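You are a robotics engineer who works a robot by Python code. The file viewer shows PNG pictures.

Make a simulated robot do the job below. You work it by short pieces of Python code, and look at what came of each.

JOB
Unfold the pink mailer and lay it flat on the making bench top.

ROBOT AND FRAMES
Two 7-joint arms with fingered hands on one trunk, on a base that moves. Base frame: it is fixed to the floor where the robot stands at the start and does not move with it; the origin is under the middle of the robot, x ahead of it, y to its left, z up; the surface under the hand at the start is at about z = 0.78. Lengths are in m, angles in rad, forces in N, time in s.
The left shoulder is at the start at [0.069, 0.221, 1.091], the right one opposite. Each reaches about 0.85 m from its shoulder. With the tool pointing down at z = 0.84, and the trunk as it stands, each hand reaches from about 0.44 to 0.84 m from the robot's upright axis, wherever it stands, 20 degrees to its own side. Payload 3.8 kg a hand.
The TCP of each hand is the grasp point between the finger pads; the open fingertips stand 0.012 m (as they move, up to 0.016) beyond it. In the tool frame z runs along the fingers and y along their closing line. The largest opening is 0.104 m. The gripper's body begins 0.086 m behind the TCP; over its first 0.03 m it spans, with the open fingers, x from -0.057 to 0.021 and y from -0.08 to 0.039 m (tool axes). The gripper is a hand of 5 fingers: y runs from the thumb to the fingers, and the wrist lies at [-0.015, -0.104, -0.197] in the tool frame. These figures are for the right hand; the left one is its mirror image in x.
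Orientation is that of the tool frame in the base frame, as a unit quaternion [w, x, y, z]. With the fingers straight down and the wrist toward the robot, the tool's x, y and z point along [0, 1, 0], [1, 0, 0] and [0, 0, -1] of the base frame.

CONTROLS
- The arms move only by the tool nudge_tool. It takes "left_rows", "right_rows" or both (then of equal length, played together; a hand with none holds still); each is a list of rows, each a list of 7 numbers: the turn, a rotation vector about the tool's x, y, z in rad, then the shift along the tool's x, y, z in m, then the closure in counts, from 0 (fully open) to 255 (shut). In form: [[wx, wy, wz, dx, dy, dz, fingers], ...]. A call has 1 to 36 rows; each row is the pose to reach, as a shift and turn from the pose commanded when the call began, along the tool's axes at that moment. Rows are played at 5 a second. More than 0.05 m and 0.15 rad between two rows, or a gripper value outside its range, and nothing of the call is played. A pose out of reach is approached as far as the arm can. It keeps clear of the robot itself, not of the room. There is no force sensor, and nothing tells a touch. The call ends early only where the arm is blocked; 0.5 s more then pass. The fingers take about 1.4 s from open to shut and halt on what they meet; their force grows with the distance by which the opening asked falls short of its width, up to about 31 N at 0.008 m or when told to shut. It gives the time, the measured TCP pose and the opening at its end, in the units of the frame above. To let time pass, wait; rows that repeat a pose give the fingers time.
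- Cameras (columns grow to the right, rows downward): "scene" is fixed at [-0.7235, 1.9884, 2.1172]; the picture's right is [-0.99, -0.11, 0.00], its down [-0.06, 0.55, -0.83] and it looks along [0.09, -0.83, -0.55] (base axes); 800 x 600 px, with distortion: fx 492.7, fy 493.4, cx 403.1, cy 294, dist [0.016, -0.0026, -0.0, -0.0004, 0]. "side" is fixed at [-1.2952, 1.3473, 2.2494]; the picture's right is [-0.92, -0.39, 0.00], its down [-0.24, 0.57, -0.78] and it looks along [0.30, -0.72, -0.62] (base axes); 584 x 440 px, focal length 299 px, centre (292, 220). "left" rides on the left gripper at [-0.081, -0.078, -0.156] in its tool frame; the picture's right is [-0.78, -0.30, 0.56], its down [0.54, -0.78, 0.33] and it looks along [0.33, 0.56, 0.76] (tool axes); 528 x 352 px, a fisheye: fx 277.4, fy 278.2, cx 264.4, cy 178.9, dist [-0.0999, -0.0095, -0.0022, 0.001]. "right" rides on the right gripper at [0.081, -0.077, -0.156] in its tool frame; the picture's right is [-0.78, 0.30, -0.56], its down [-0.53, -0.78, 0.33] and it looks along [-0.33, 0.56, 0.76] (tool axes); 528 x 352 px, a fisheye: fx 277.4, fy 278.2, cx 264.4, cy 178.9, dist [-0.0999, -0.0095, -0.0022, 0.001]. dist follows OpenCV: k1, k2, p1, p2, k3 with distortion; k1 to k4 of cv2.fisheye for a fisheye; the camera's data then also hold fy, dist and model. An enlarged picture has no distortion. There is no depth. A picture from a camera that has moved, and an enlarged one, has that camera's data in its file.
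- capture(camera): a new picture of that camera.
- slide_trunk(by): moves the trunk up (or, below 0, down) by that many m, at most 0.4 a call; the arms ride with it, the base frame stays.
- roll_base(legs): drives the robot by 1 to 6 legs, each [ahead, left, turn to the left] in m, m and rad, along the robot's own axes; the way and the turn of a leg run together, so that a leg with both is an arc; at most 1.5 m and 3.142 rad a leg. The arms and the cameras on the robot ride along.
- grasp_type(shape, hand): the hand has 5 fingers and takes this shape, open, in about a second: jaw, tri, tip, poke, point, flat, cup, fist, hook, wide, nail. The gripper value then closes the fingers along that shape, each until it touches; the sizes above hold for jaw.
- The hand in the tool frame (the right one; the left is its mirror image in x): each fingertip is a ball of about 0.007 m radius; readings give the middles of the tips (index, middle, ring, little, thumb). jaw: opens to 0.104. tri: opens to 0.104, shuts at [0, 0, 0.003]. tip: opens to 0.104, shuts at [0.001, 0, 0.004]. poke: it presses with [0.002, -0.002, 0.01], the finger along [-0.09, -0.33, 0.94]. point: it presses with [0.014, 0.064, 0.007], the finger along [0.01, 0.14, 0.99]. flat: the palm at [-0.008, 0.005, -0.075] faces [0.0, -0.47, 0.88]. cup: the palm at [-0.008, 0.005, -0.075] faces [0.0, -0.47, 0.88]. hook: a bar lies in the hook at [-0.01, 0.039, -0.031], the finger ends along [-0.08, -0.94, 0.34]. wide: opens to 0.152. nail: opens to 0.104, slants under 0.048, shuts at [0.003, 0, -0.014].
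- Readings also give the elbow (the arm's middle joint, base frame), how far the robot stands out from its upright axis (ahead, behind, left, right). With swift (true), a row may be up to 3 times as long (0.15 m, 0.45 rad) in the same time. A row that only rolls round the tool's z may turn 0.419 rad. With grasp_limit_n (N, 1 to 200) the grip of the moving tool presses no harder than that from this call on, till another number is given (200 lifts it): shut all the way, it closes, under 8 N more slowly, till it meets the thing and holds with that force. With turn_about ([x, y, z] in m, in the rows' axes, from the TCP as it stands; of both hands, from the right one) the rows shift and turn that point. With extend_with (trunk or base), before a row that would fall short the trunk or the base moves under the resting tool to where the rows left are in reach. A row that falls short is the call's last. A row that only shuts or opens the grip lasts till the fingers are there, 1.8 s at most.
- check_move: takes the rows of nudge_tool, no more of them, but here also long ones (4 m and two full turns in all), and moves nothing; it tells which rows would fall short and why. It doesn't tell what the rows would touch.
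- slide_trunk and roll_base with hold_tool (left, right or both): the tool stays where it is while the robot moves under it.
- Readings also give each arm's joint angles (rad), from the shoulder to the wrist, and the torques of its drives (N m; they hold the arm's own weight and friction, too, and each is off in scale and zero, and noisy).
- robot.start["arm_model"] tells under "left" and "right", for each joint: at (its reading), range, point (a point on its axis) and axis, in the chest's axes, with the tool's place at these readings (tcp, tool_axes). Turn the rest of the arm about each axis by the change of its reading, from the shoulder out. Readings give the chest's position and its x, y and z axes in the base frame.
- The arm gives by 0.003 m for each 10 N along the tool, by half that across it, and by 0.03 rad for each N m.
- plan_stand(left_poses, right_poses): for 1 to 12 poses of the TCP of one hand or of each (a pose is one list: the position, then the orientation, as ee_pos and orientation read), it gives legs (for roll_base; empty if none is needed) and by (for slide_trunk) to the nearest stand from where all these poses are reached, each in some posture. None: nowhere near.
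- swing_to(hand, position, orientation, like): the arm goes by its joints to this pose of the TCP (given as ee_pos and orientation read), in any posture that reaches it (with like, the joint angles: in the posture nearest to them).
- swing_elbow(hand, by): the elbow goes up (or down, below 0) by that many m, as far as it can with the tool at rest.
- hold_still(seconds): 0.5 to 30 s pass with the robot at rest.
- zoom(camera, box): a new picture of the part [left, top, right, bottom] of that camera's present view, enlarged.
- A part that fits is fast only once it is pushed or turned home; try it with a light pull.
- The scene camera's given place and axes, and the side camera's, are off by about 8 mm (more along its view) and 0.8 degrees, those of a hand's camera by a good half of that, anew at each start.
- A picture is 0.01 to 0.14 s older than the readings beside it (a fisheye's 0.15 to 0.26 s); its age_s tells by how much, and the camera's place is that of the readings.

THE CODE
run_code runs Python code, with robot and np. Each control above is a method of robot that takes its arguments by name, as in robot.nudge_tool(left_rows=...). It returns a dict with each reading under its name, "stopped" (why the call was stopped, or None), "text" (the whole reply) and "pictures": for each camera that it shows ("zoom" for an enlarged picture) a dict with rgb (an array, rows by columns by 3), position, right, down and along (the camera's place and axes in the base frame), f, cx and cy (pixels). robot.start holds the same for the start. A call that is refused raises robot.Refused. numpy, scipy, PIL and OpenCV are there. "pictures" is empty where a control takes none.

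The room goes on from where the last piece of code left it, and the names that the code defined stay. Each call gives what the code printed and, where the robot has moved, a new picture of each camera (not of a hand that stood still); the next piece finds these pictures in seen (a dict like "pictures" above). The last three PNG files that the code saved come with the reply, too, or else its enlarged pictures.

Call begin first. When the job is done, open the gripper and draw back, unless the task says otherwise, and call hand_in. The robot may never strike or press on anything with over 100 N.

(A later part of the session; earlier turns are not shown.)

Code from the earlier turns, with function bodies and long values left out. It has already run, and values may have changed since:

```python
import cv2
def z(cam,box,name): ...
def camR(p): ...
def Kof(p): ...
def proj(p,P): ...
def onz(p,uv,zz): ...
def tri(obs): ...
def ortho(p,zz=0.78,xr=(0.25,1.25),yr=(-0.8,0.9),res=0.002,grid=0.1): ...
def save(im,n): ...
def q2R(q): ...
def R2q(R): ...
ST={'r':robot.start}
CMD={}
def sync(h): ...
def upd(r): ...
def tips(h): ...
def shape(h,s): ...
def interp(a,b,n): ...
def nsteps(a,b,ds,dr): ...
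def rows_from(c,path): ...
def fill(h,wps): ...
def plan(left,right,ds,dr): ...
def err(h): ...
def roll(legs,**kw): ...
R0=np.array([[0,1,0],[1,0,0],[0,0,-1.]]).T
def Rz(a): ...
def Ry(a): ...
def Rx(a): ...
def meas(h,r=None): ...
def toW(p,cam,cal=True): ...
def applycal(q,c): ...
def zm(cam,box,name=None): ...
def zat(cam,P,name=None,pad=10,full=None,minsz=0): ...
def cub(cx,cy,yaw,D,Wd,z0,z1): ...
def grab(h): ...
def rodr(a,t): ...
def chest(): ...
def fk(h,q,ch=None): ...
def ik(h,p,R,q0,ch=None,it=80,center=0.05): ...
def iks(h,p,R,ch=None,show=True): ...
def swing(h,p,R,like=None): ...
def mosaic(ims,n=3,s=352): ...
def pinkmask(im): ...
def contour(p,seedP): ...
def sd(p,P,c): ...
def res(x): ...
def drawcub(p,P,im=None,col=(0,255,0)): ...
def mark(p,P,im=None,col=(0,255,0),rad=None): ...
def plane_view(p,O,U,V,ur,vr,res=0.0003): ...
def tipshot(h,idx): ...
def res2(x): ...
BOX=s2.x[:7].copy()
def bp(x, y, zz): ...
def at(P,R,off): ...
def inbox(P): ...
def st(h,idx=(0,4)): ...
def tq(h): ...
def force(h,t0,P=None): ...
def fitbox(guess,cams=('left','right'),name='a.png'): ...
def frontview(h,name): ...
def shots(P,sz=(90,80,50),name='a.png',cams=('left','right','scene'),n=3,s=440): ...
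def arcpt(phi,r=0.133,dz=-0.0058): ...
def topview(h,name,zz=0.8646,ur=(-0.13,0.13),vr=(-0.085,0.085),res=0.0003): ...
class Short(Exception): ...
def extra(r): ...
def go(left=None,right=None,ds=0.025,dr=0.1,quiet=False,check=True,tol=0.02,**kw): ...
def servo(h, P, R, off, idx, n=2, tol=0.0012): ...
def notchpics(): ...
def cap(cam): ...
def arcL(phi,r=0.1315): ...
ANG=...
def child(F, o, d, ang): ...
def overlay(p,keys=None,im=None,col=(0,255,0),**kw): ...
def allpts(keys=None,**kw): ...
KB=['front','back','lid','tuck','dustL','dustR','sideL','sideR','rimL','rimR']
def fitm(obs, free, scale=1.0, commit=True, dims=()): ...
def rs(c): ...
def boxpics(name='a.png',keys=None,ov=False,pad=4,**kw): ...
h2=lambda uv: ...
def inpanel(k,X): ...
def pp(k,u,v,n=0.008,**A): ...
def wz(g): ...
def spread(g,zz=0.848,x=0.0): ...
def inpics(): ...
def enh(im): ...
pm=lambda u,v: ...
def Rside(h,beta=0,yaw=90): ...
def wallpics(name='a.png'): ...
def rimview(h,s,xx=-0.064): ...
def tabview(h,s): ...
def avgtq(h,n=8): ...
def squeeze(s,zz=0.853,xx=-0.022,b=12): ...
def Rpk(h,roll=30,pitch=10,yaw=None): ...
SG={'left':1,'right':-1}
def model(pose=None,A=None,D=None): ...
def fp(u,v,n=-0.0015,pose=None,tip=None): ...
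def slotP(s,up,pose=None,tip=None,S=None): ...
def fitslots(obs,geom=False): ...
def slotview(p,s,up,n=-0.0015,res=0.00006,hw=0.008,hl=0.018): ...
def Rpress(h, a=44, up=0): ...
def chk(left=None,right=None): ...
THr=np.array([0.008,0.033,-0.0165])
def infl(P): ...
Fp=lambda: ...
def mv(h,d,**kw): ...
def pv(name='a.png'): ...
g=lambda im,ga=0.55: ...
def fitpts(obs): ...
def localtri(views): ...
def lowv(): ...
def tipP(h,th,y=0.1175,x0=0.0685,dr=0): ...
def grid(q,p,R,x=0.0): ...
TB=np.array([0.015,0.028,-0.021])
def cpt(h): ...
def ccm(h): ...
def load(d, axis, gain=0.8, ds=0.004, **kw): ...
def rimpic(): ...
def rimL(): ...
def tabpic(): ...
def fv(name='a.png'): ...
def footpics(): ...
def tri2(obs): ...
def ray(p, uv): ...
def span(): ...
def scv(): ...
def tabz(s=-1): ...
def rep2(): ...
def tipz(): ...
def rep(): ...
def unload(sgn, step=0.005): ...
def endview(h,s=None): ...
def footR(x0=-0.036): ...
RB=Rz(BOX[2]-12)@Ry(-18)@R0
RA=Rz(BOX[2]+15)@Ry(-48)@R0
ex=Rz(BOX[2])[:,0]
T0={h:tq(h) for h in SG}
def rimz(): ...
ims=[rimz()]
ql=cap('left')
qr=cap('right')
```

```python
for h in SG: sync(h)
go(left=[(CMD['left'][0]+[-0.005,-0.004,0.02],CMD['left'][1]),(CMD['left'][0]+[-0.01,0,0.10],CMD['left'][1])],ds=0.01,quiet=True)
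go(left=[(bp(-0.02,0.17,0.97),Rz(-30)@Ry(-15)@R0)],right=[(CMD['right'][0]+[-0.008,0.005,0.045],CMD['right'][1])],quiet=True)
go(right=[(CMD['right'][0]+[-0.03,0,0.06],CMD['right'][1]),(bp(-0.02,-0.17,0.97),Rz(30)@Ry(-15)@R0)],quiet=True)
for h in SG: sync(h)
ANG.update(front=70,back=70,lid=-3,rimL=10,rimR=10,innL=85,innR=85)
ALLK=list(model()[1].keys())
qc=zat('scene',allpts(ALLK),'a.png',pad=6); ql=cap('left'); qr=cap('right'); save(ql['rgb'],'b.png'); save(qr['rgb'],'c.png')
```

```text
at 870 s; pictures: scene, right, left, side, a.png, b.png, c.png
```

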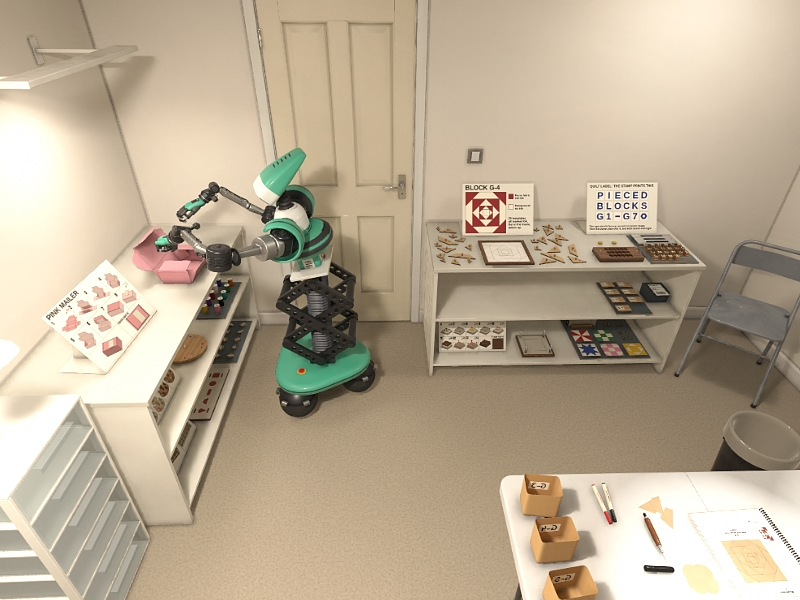

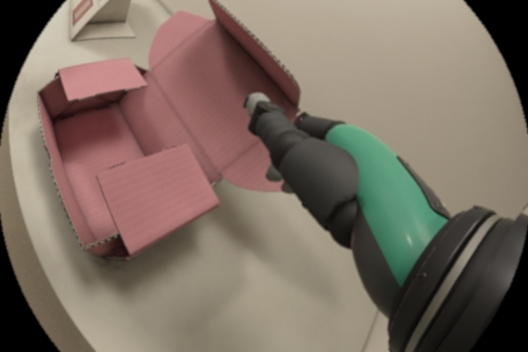

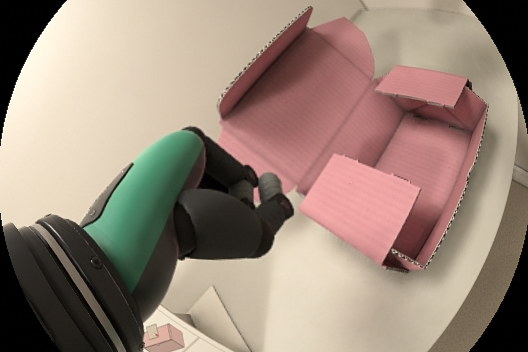

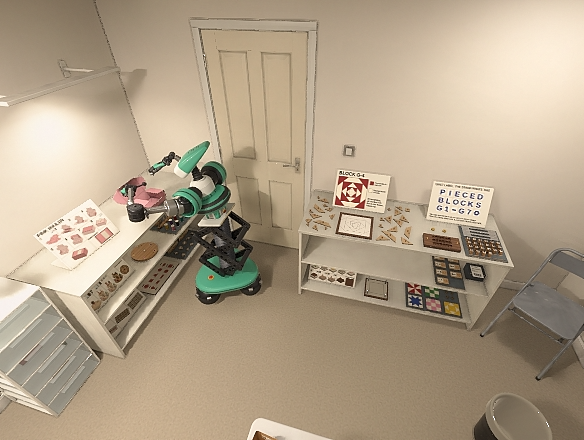

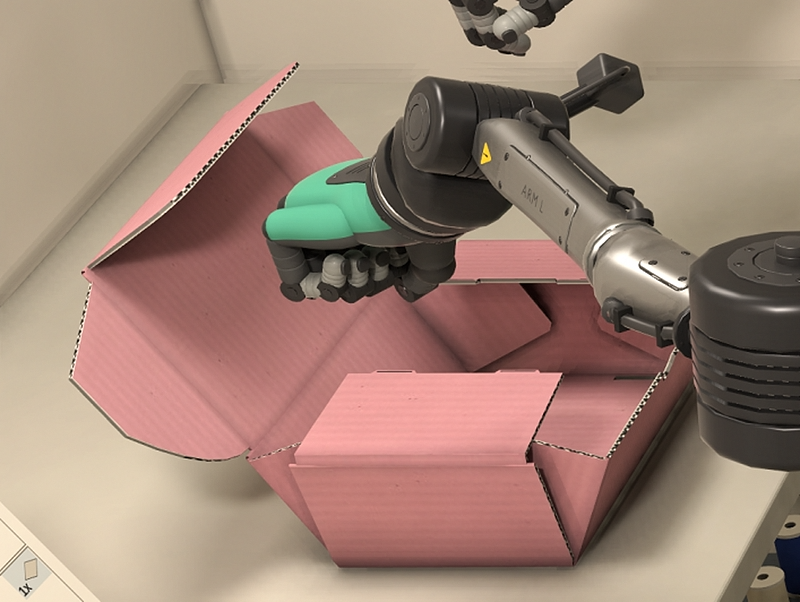

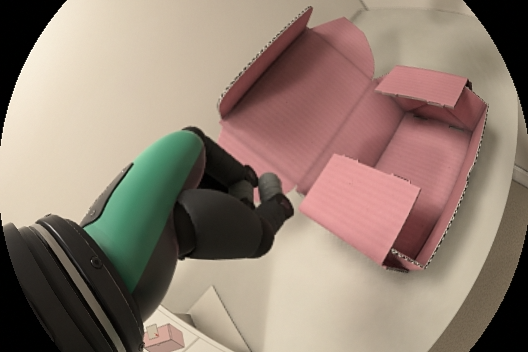

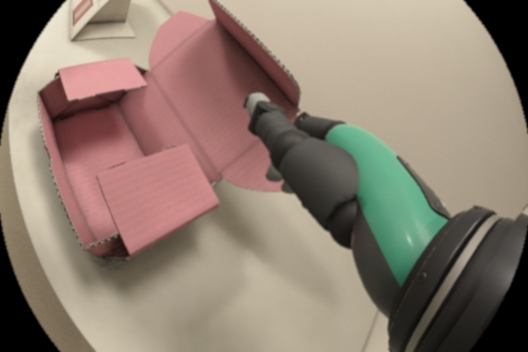

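```python
import time
print(KB, ALLK)
sc=cap('scene'); save(sc['rgb'],'a.png')
p=boxpics('b.png',keys=ALLK,ov=True)
save(p['rgb'],'c.png')
```

```text
['front', 'back', 'lid', 'tuck', 'dustL', 'dustR', 'sideL', 'sideR', 'rimL', 'rimR'] ['floor', 'front', 'back', 'lid', 'tuck', 'dustL', 'sideL', 'rimL', 'innL', 'efL', 'ebL', 'dustR', 'sideR', 'rimR', 'innR', 'efR', 'ebR']
at 870 s; pictures: a.png, b.png, c.png
```

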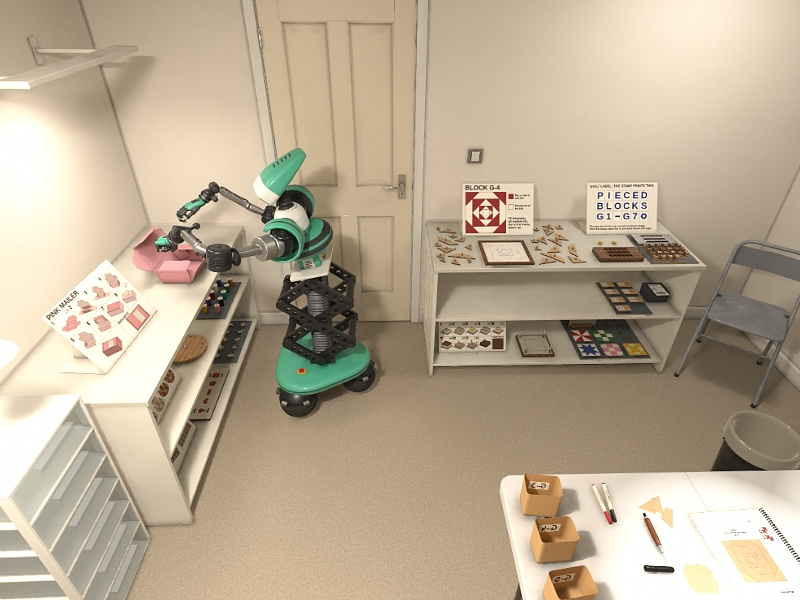

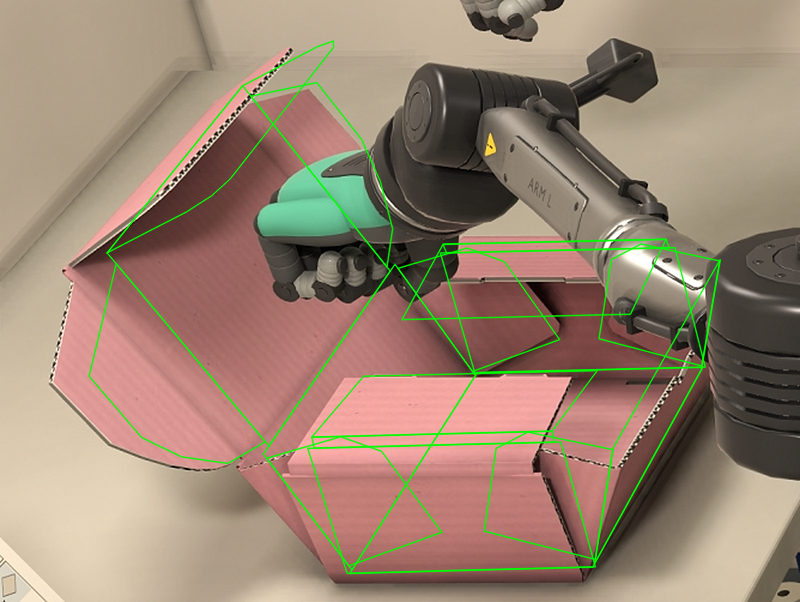

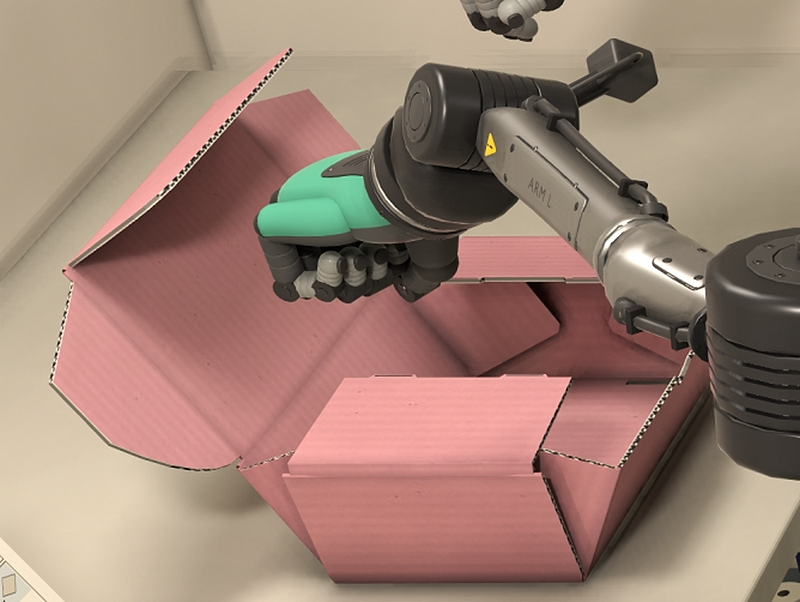

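```python
obs=[(p,'sideL',3,(584,581)),(p,'sideL',0,(333,582)),(p,'sideL',2,(541,476)),(p,'sideL',1,(283,475)),(p,'front',1,(620,467)),(p,'back',2,(238,466)),(p,'lid',2,(66,272))]
fitm(obs,['pose','front','back','sideL','lid'])
print(model()[1]['innL'],model()[1]['innR'])
save(overlay(p),'b.png')
```

```text
pose [ 0.6045 -0.1397 -0.2147] {'front': np.float64(62.1), 'back': np.float64(63.7), 'sideL': np.float64(77.4), 'lid': np.float64(-1.6)} {} res [2.5 2.5 4.4 1.9 0.6 1.2 0.7]
[[ 0.67   -0.0093  0.8677]
 [ 0.6697 -0.0876  0.8781]
 [ 0.5397 -0.0871  0.8781]
 [ 0.54   -0.0088  0.8677]] [[ 0.5391 -0.2508  0.8696]
 [ 0.5394 -0.1721  0.8627]
 [ 0.6694 -0.1726  0.8627]
 [ 0.6691 -0.2513  0.8696]]
at 870 s; pictures: b.png
```

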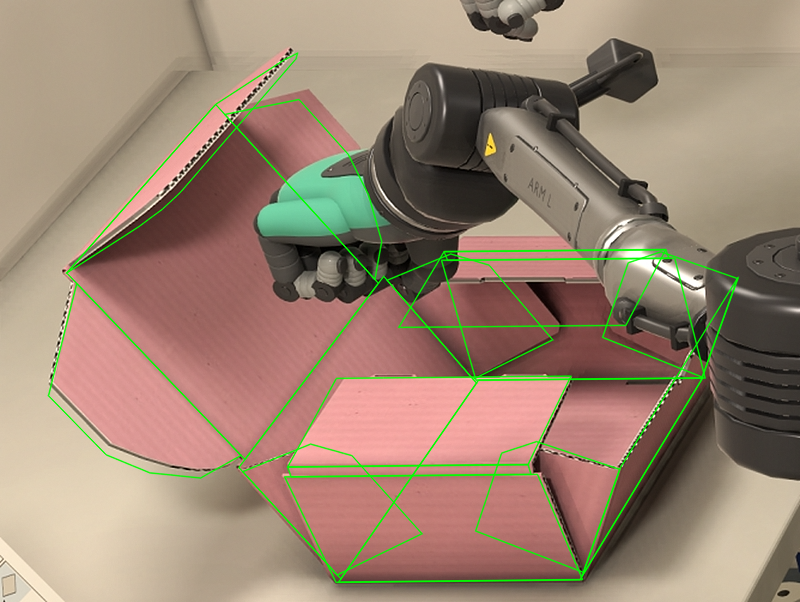

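```python
ANG['sideR']=77
shape('left','jaw'); shape('right','jaw')
TJ={'right':np.array([-0.011,0.059,0.004]),'left':np.array([0.011,0.059,0.004])}
def J(h,x,y,z,yaw=80,beta=0): return at(bp(x,SG[h]*y,z),Rside(h,beta,yaw),TJ[h])
print(meas('left'),meas('right'))
print(ST['r']['left_joint angles'],ST['r']['right_joint angles'])
for yaw in (80,70):
  for x in (-0.02,):
    chk(left=[J('left',x,0.05,0.94,yaw),J('left',x,0.033,0.85,yaw),J('left',x,0.15,0.86,yaw)],right=[J('right',x,0.05,0.94,yaw),J('right',x,0.033,0.85,yaw),J('right',x,0.15,0.86,yaw)])
print(ST['r']['text'])
```

```text
(array([0.5803, 0.0183, 0.9712]), array([[ 0.4965,  0.8378,  0.2271],
       [ 0.868 , -0.4795, -0.129 ],
       [ 0.0009,  0.2612, -0.9653]])) (array([ 0.5902, -0.3209,  0.9689]), array([[-0.4953,  0.8386,  0.2267],
       [ 0.8687,  0.4788,  0.1268],
       [-0.0022,  0.2598, -0.9657]]))
[2.026, 0.892, -1.751, 1.803, 1.274, -0.728, 0.581] [0.951, 0.653, -0.225, 1.716, 1.004, -1.363, -0.134]
every row is in reach
every row is in reach
clock: 872.2
left_ee_pos: [0.5726, 0.0962, 0.9712]
left_orientation: [0.109, 0.822, 0.554, 0.074]
left_width: 0.0991
left_shape: jaw
left_fingertips: [[-0.006, 0.0582, 0.003], [0.0117, 0.0588, 0.0042], [0.028, 0.0587, -0.0002], [0.0427, 0.0564, -0.0188], [0.0003, -0.0598, 0.001]]
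left_joint angles: [2.026, 0.892, -1.751, 1.803, 1.274, -0.728, 0.581]
left_joint torques: [11.72, -0.12, 5.96, -1.08, -0.39, 0.66, 0.0]
left_elbow: [0.1771, 0.372, 1.1376]
right_ee_pos: [0.628, -0.2385, 0.9689]
right_orientation: [0.059, 0.439, 0.889, 0.117]
right_width: 0.101
right_shape: jaw
right_fingertips: [[0.0057, 0.0576, 0.0024], [-0.0115, 0.058, 0.0034], [-0.0265, 0.0591, -0.0004], [-0.0442, 0.0558, -0.0184], [0.0059, -0.0563, 0.0033]]
right_joint angles: [0.951, 0.653, -0.225, 1.716, 1.004, -1.363, -0.134]
right_joint torques: [13.54, 5.57, 6.17, 4.0, 0.32, 0.71, -0.06]
right_elbow: [0.2672, -0.4467, 0.9391]
trunk travel left (down, up): [-0.174, 0.282]
robot x, y, heading: [-0.0334, -0.0914, 0.14]
stands out: [0.706, 0.353, 0.501, 0.467]
chest position: [-0.0009, -0.0858, 1.1]
chest axes: [[0.9695, 0.1327, -0.2059], [-0.1356, 0.9908, 0.0], [0.204, 0.0279, 0.9786]]
at 872 s; pictures: scene, right, left, side
```

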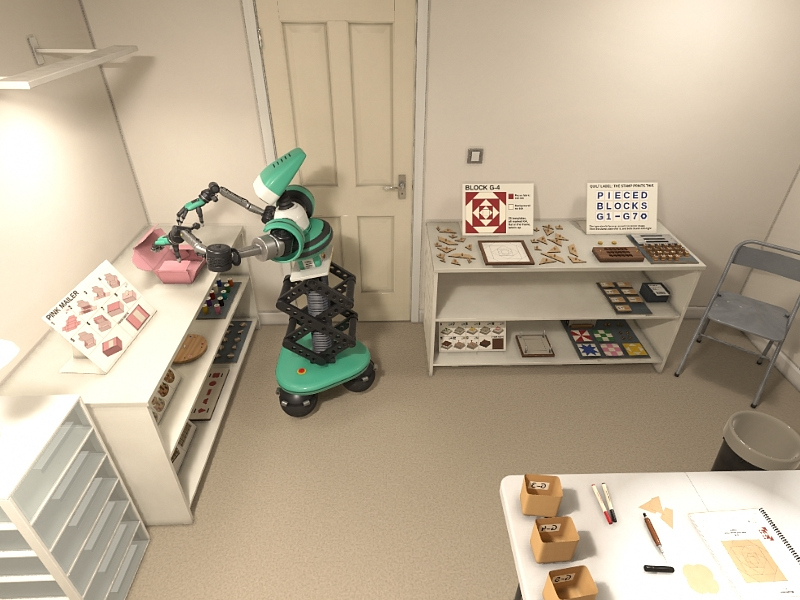

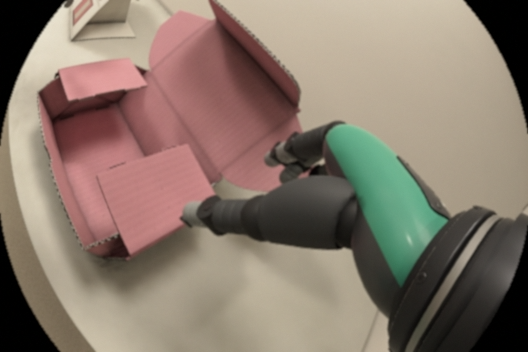

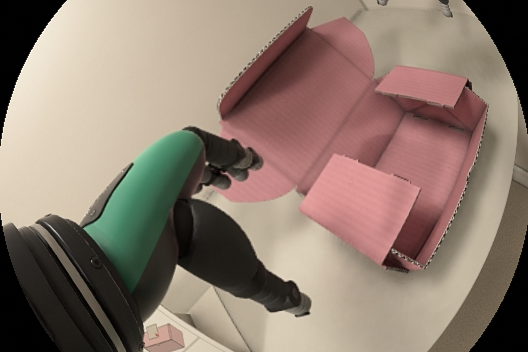

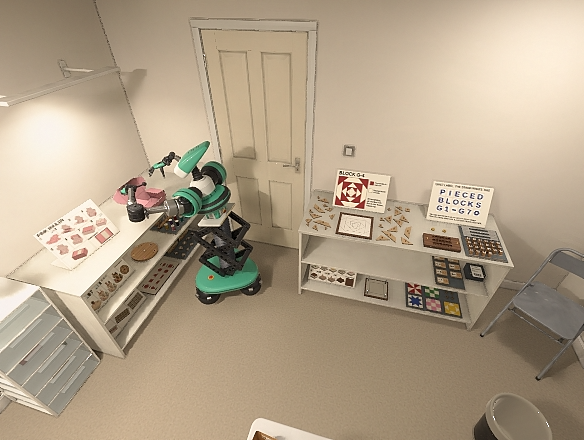

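```python
pl=zat('left',allpts(['floor','front','innL','innR','sideL','sideR']),pad=6); pr=zat('right',allpts(['floor','front','innL','innR','sideL','sideR']),pad=6)
save(overlay(pl,['innL','innR','front','back','sideL','sideR']),'a.png'); save(overlay(pr,['innL','innR','front','back','sideL','sideR']),'b.png')
print(pl['rgb'].shape,pr['rgb'].shape)
```

```text
(528, 528, 3) (528, 528, 3)
at 873 s; pictures: scene, side, a.png, b.png
```

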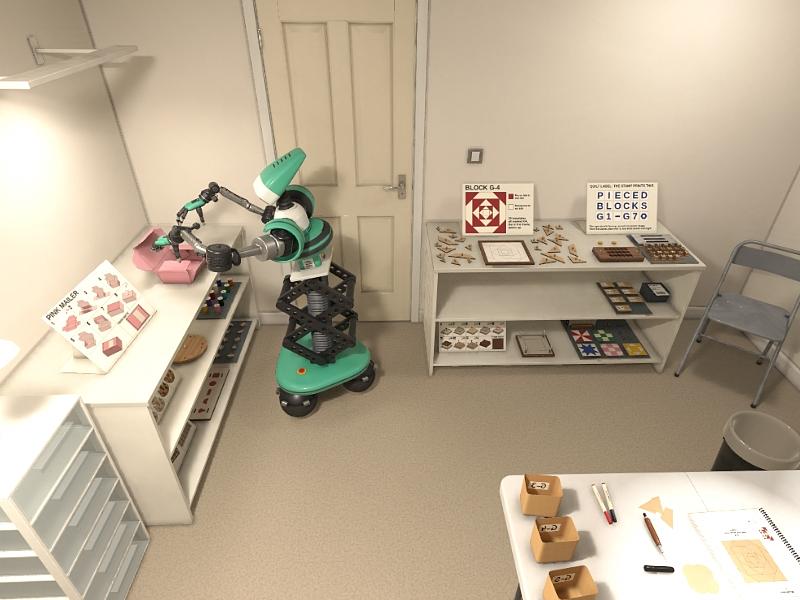

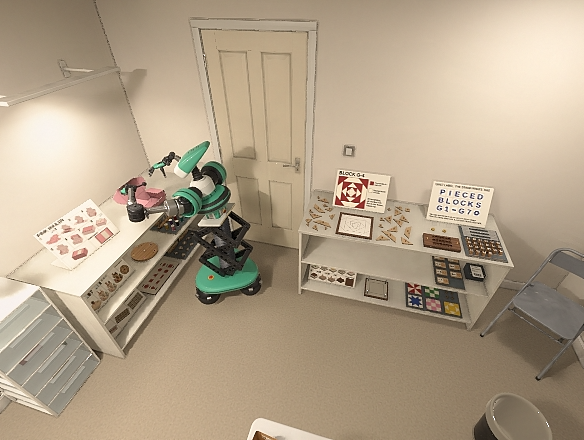

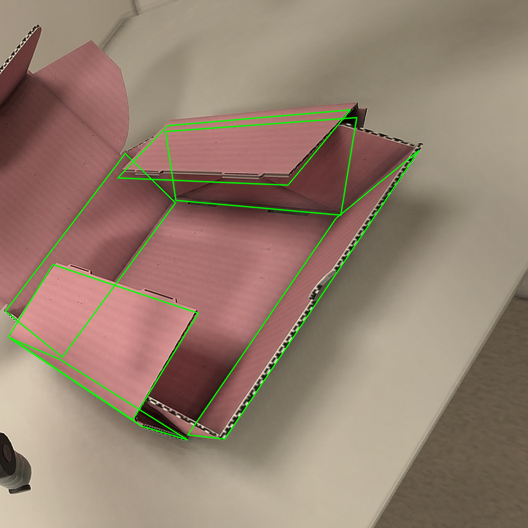

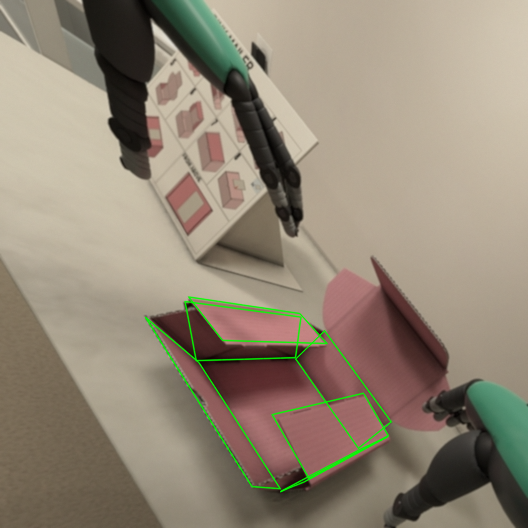

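```python
X=-0.012
go(left=[J('left',X,0.06,0.95),J('left',X,0.031,0.91)],right=[J('right',X,0.06,0.95),J('right',X,0.031,0.91)])
shots([bp(x,y,0.87) for x in(-0.07,0.07) for y in (-0.06,0.06)],sz=(150,150,60))
print(tips('left'),tips('right'))
```

```text
left p [ 0.5697 -0.0532  0.9144] err [-2.  -0.8  0.4] [ 0.1  0.3 -0. ] w 0.0991
right p [ 0.5688 -0.2262  0.9139] err [-2.3  0.5 -0.1] [ 0.2 -0.1  0.2] w 0.1034
[[ 0.5735 -0.1115  0.9114]
 [ 0.591  -0.1091  0.9101]
 [ 0.6071 -0.1062  0.9144]
 [ 0.6213 -0.1015  0.9329]
 [ 0.5597  0.0059  0.9137]] [[ 0.5739 -0.1685  0.9112]
 [ 0.591  -0.1694  0.9103]
 [ 0.6058 -0.1727  0.9141]
 [ 0.6216 -0.1786  0.9321]
 [ 0.5586 -0.2839  0.9107]]
at 876 s; pictures: scene, right, left, side, a.png
```

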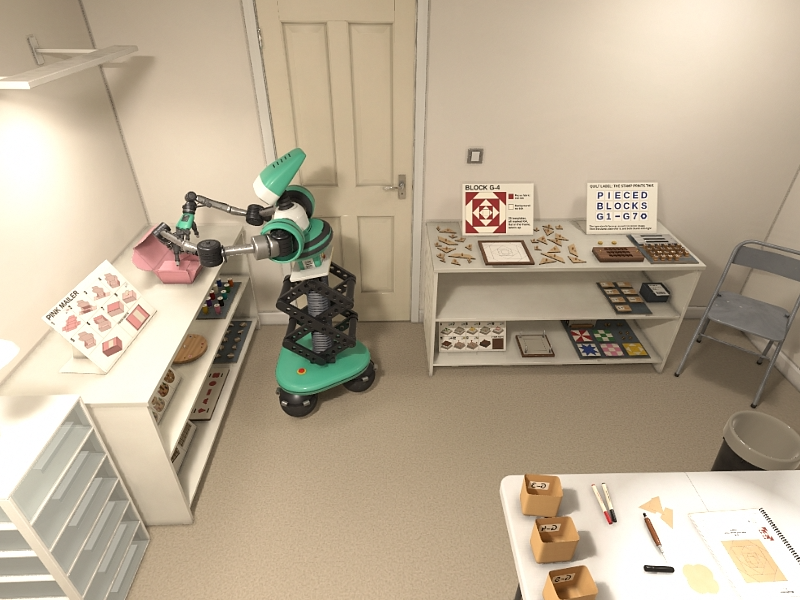

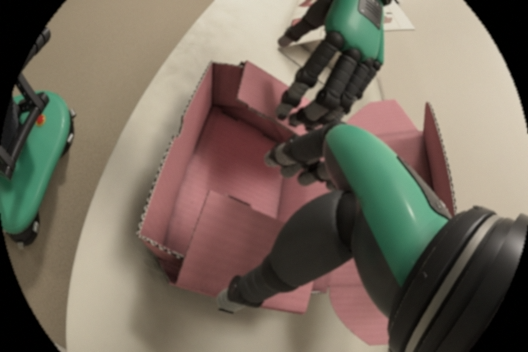

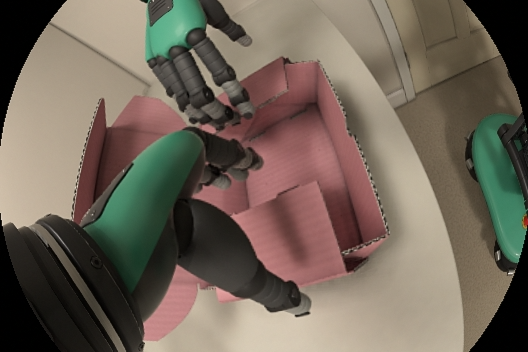

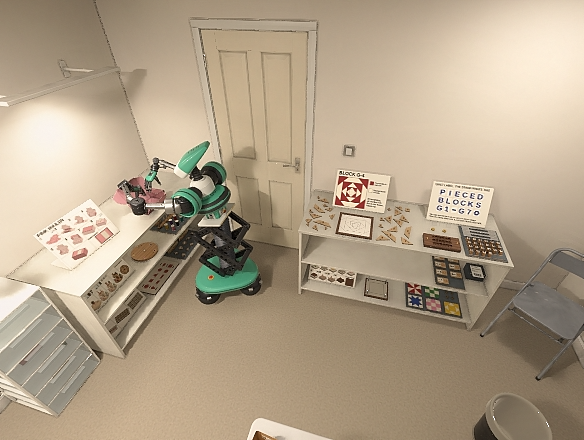

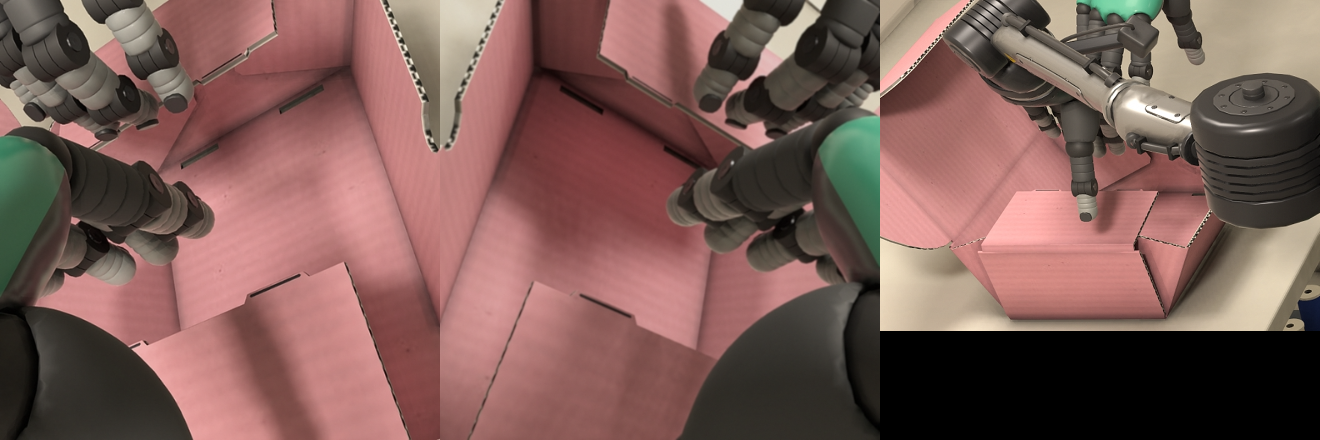

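```python
def both(f,wps,**kw): return go(left=[f('left',*w) for w in wps],right=[f('right',*w) for w in wps],**kw)
X=-0.010
both(J,[(X,0.036,0.89,80,-9),(X,0.036,0.857,80,-9)],ds=0.012)
both(J,[(X,0.06,0.860,80,-9),(X,0.085,0.866,80,-8)],ds=0.008)
shots([bp(x,y,0.87) for x in(-0.07,0.07) for y in (-0.15,0.15)],sz=(150,150,60))
```

```text
left p [ 0.5736 -0.0486  0.8701] err [-0.4  0.1 -0.1] [0.3 0.2 0. ] w 0.0991
right p [ 0.5712 -0.2297  0.8705] err [-2.1  0.8  0.3] [ 0.3 -0.1  0.1] w 0.1034
left p [0.5734 0.0005 0.8785] err [-0.8  0.   0.3] [-0.1  0.6 -0.1] w 0.0991
right p [ 0.5719 -0.28    0.8789] err [-1.2 -0.4  0.7] [-0.2 -0.   0.3] w 0.1029
at 880 s; pictures: scene, right, left, side, a.png
```

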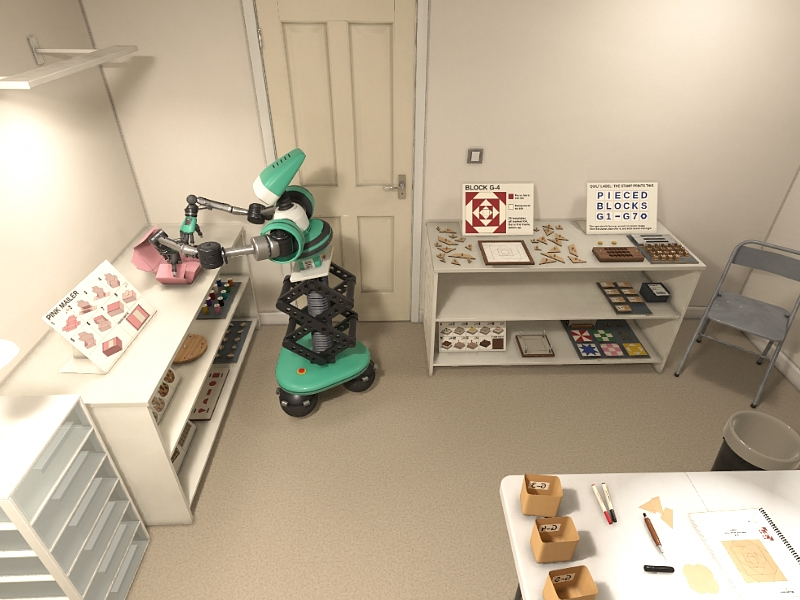

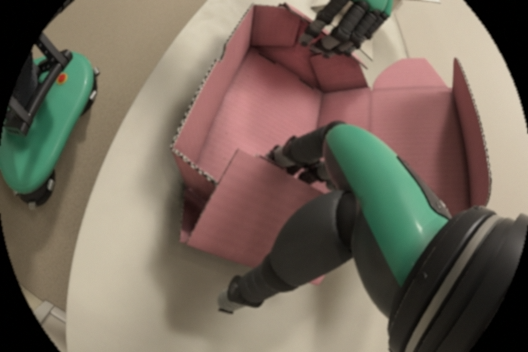

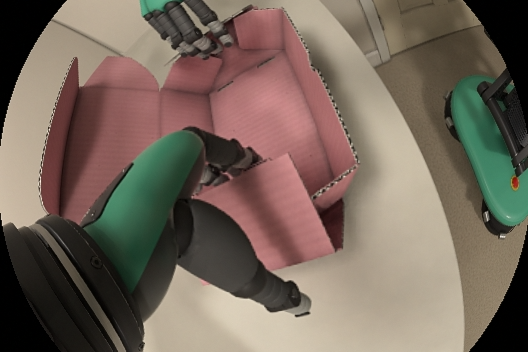

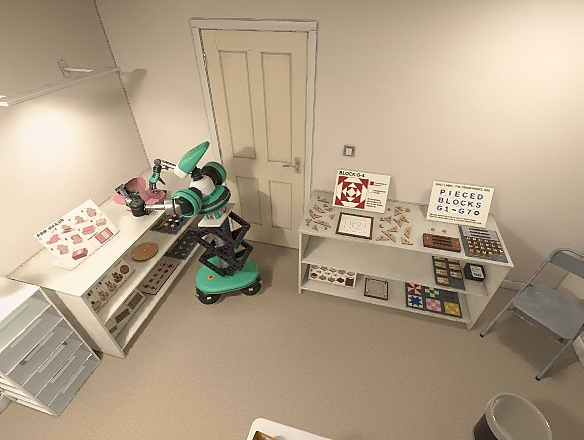

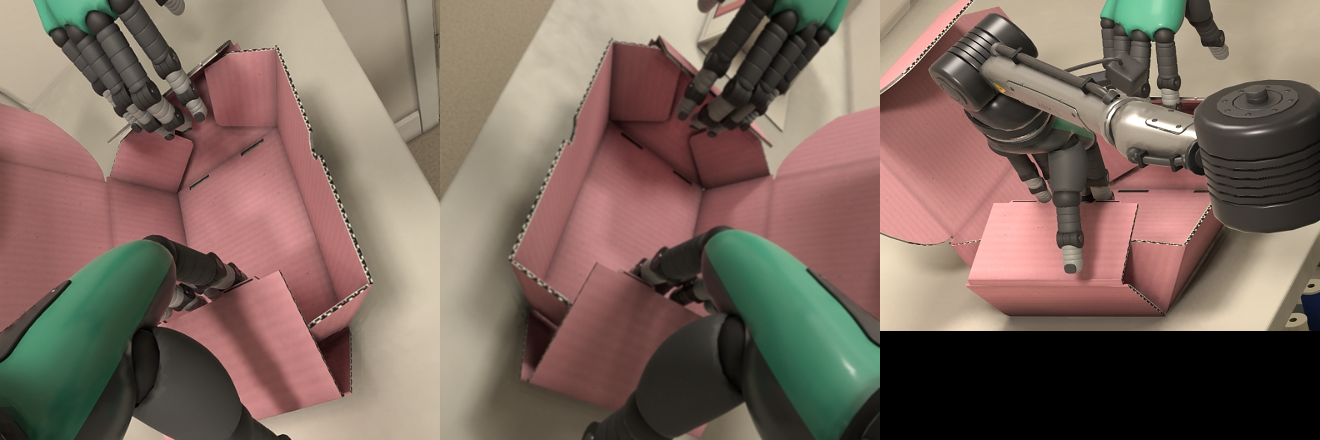

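```python
X=-0.006
both(J,[(X,0.10,0.874,80,-8),(X,0.125,0.874,76,-8),(X,0.165,0.868,66,-8)],ds=0.008)
shots([bp(x,y,0.87) for x in(-0.07,0.07) for y in (-0.2,0.2)],sz=(150,150,60))
```

```text
left p [0.5642 0.0753 0.8806] err [-1.6  1.4  0.4] [-0.3  0.1 -0.3] w 0.0991
right p [ 0.5622 -0.3524  0.8807] err [-1.9  0.6  0.5] [0.  0.  0.3] w 0.1009
at 883 s; pictures: scene, right, left, side, a.png
```

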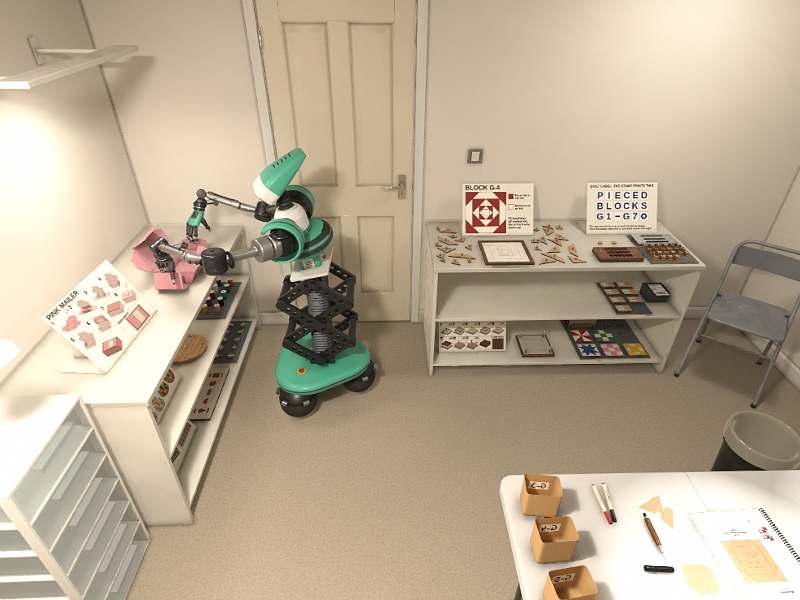

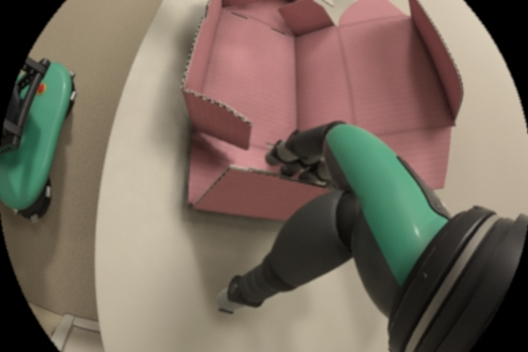

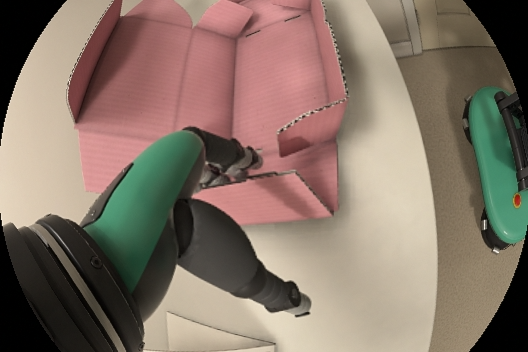

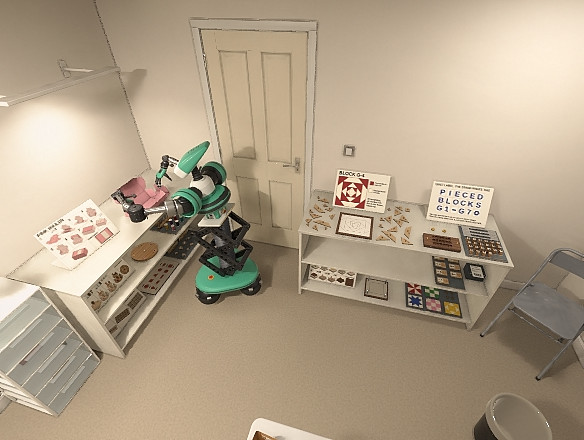

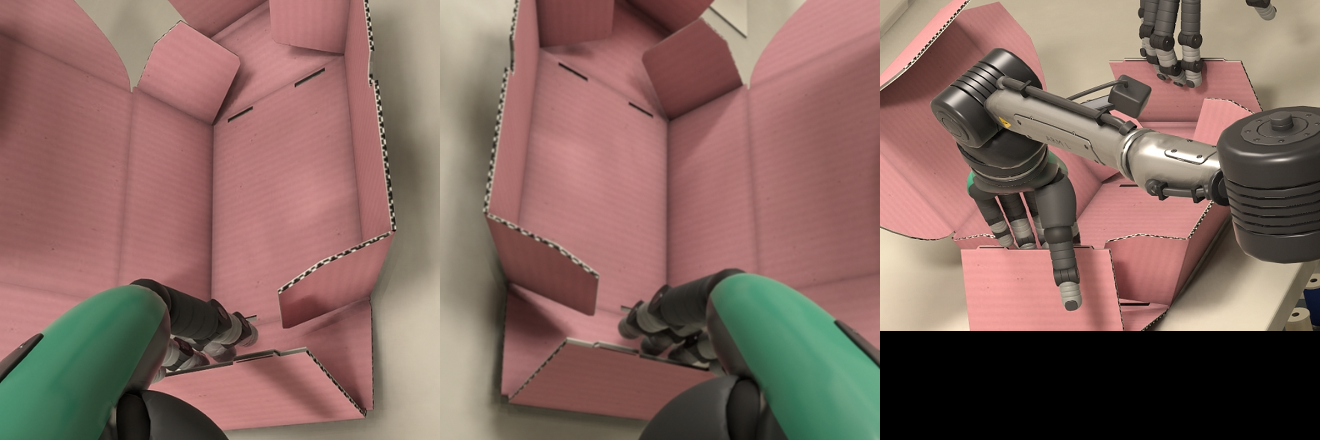

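```python
both(J,[(X,0.185,0.850,60,-8),(X,0.215,0.838,55,-8),(X,0.24,0.820,50,-8)],ds=0.008)
shots([bp(x,y,0.82) for x in(-0.09,0.09) for y in (-0.28,0.28)],sz=(150,150,60))
```

```text
left p [0.5536 0.1373 0.8325] err [-0.3 -0.4  0.3] [ 0.1  0.1 -0.1] w 0.0991
right p [ 0.5505 -0.4158  0.8333] err [-1.3  1.   1.1] [ 0.2 -0.2  0.3] w 0.1009
at 887 s; pictures: scene, right, left, side, a.png
```

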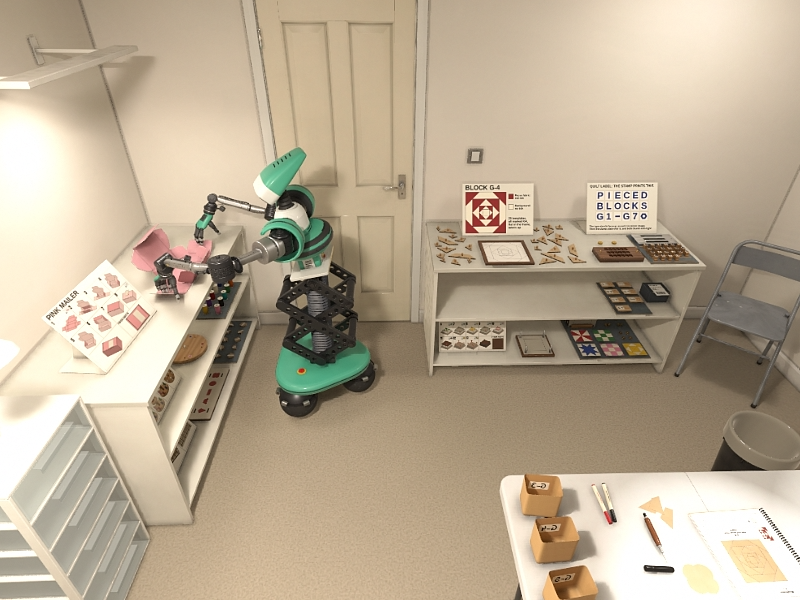

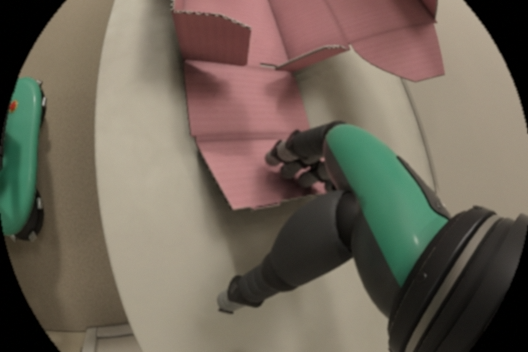

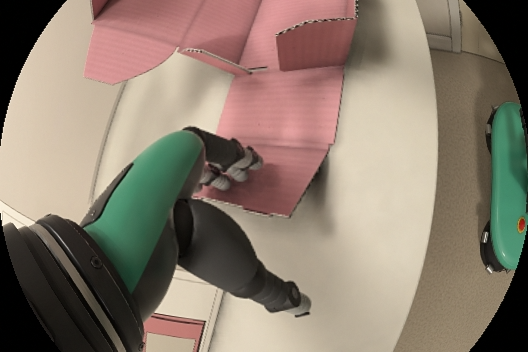

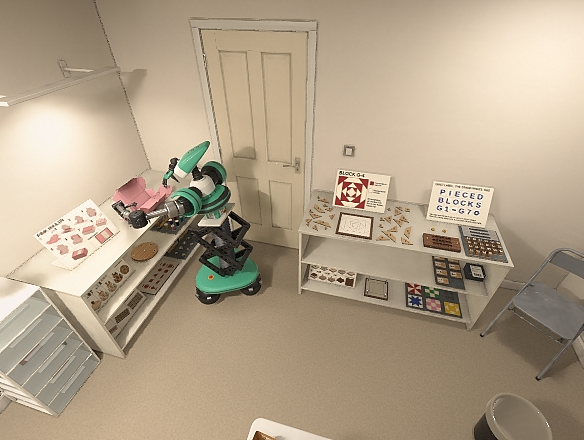

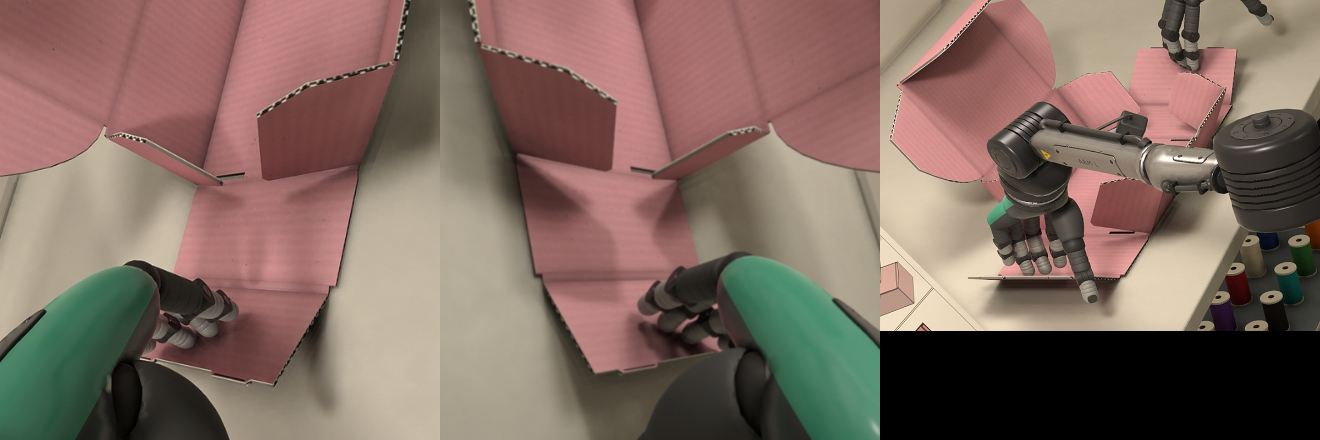

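```python
both(J,[(X,0.249,0.803,48,-8),(X,0.251,0.7905,48,-8)],ds=0.005)
print(tips('left')[:,2],tips('right')[:,2])
qf=zat('scene',[bp(x,y,0.79) for x in(-0.09,0.09) for y in (-0.29,0.29)],pad=3); save(qf['rgb'],'a.png')
both(J,[(X,0.24,0.82,48,-8),(X,0.20,0.86,48,-8),(X,0.19,0.93,40,0)],ds=0.015)
ANG.update(sideL=10,sideR=10,rimL=10,rimR=10,innL=18,innR=18,efL=72,efR=72,ebL=72,ebR=72)
ql=zat('left',allpts(['sideL','innL','efL']),pad=10); qr=zat('right',allpts(['sideR','innR','efR']),pad=10)
save(np.hstack([cv2.resize(overlay(q,['sideL','innL','sideR','innR','front','efL','efR','ebL','ebR']),(600,600)) for q in (ql,qr)]),'b.png')
p=boxpics('c.png')
```

```text
left p [0.5533 0.1464 0.8042] err [ 0.6 -0.8  1.5] [-0.1  0.1 -0.2] w 0.0989
right p [ 0.5496 -0.4264  0.8028] err [-0.9 -0.2  0.1] [ 0.2 -0.2  0.2] w 0.101
[0.7935 0.7918 0.7952 0.8161 0.8115] [0.7933 0.7914 0.7948 0.8137 0.8082]
left p [0.5455 0.0799 0.9348] err [-1.5 -0.1  0.8] [ 0.3  0.6 -0.3] w 0.099
right p [ 0.543  -0.3584  0.935 ] err [-2.4  0.5  1. ] [ 0.  -0.2  0.3] w 0.1009
at 893 s; pictures: scene, right, left, side, a.png, b.png, c.png
```

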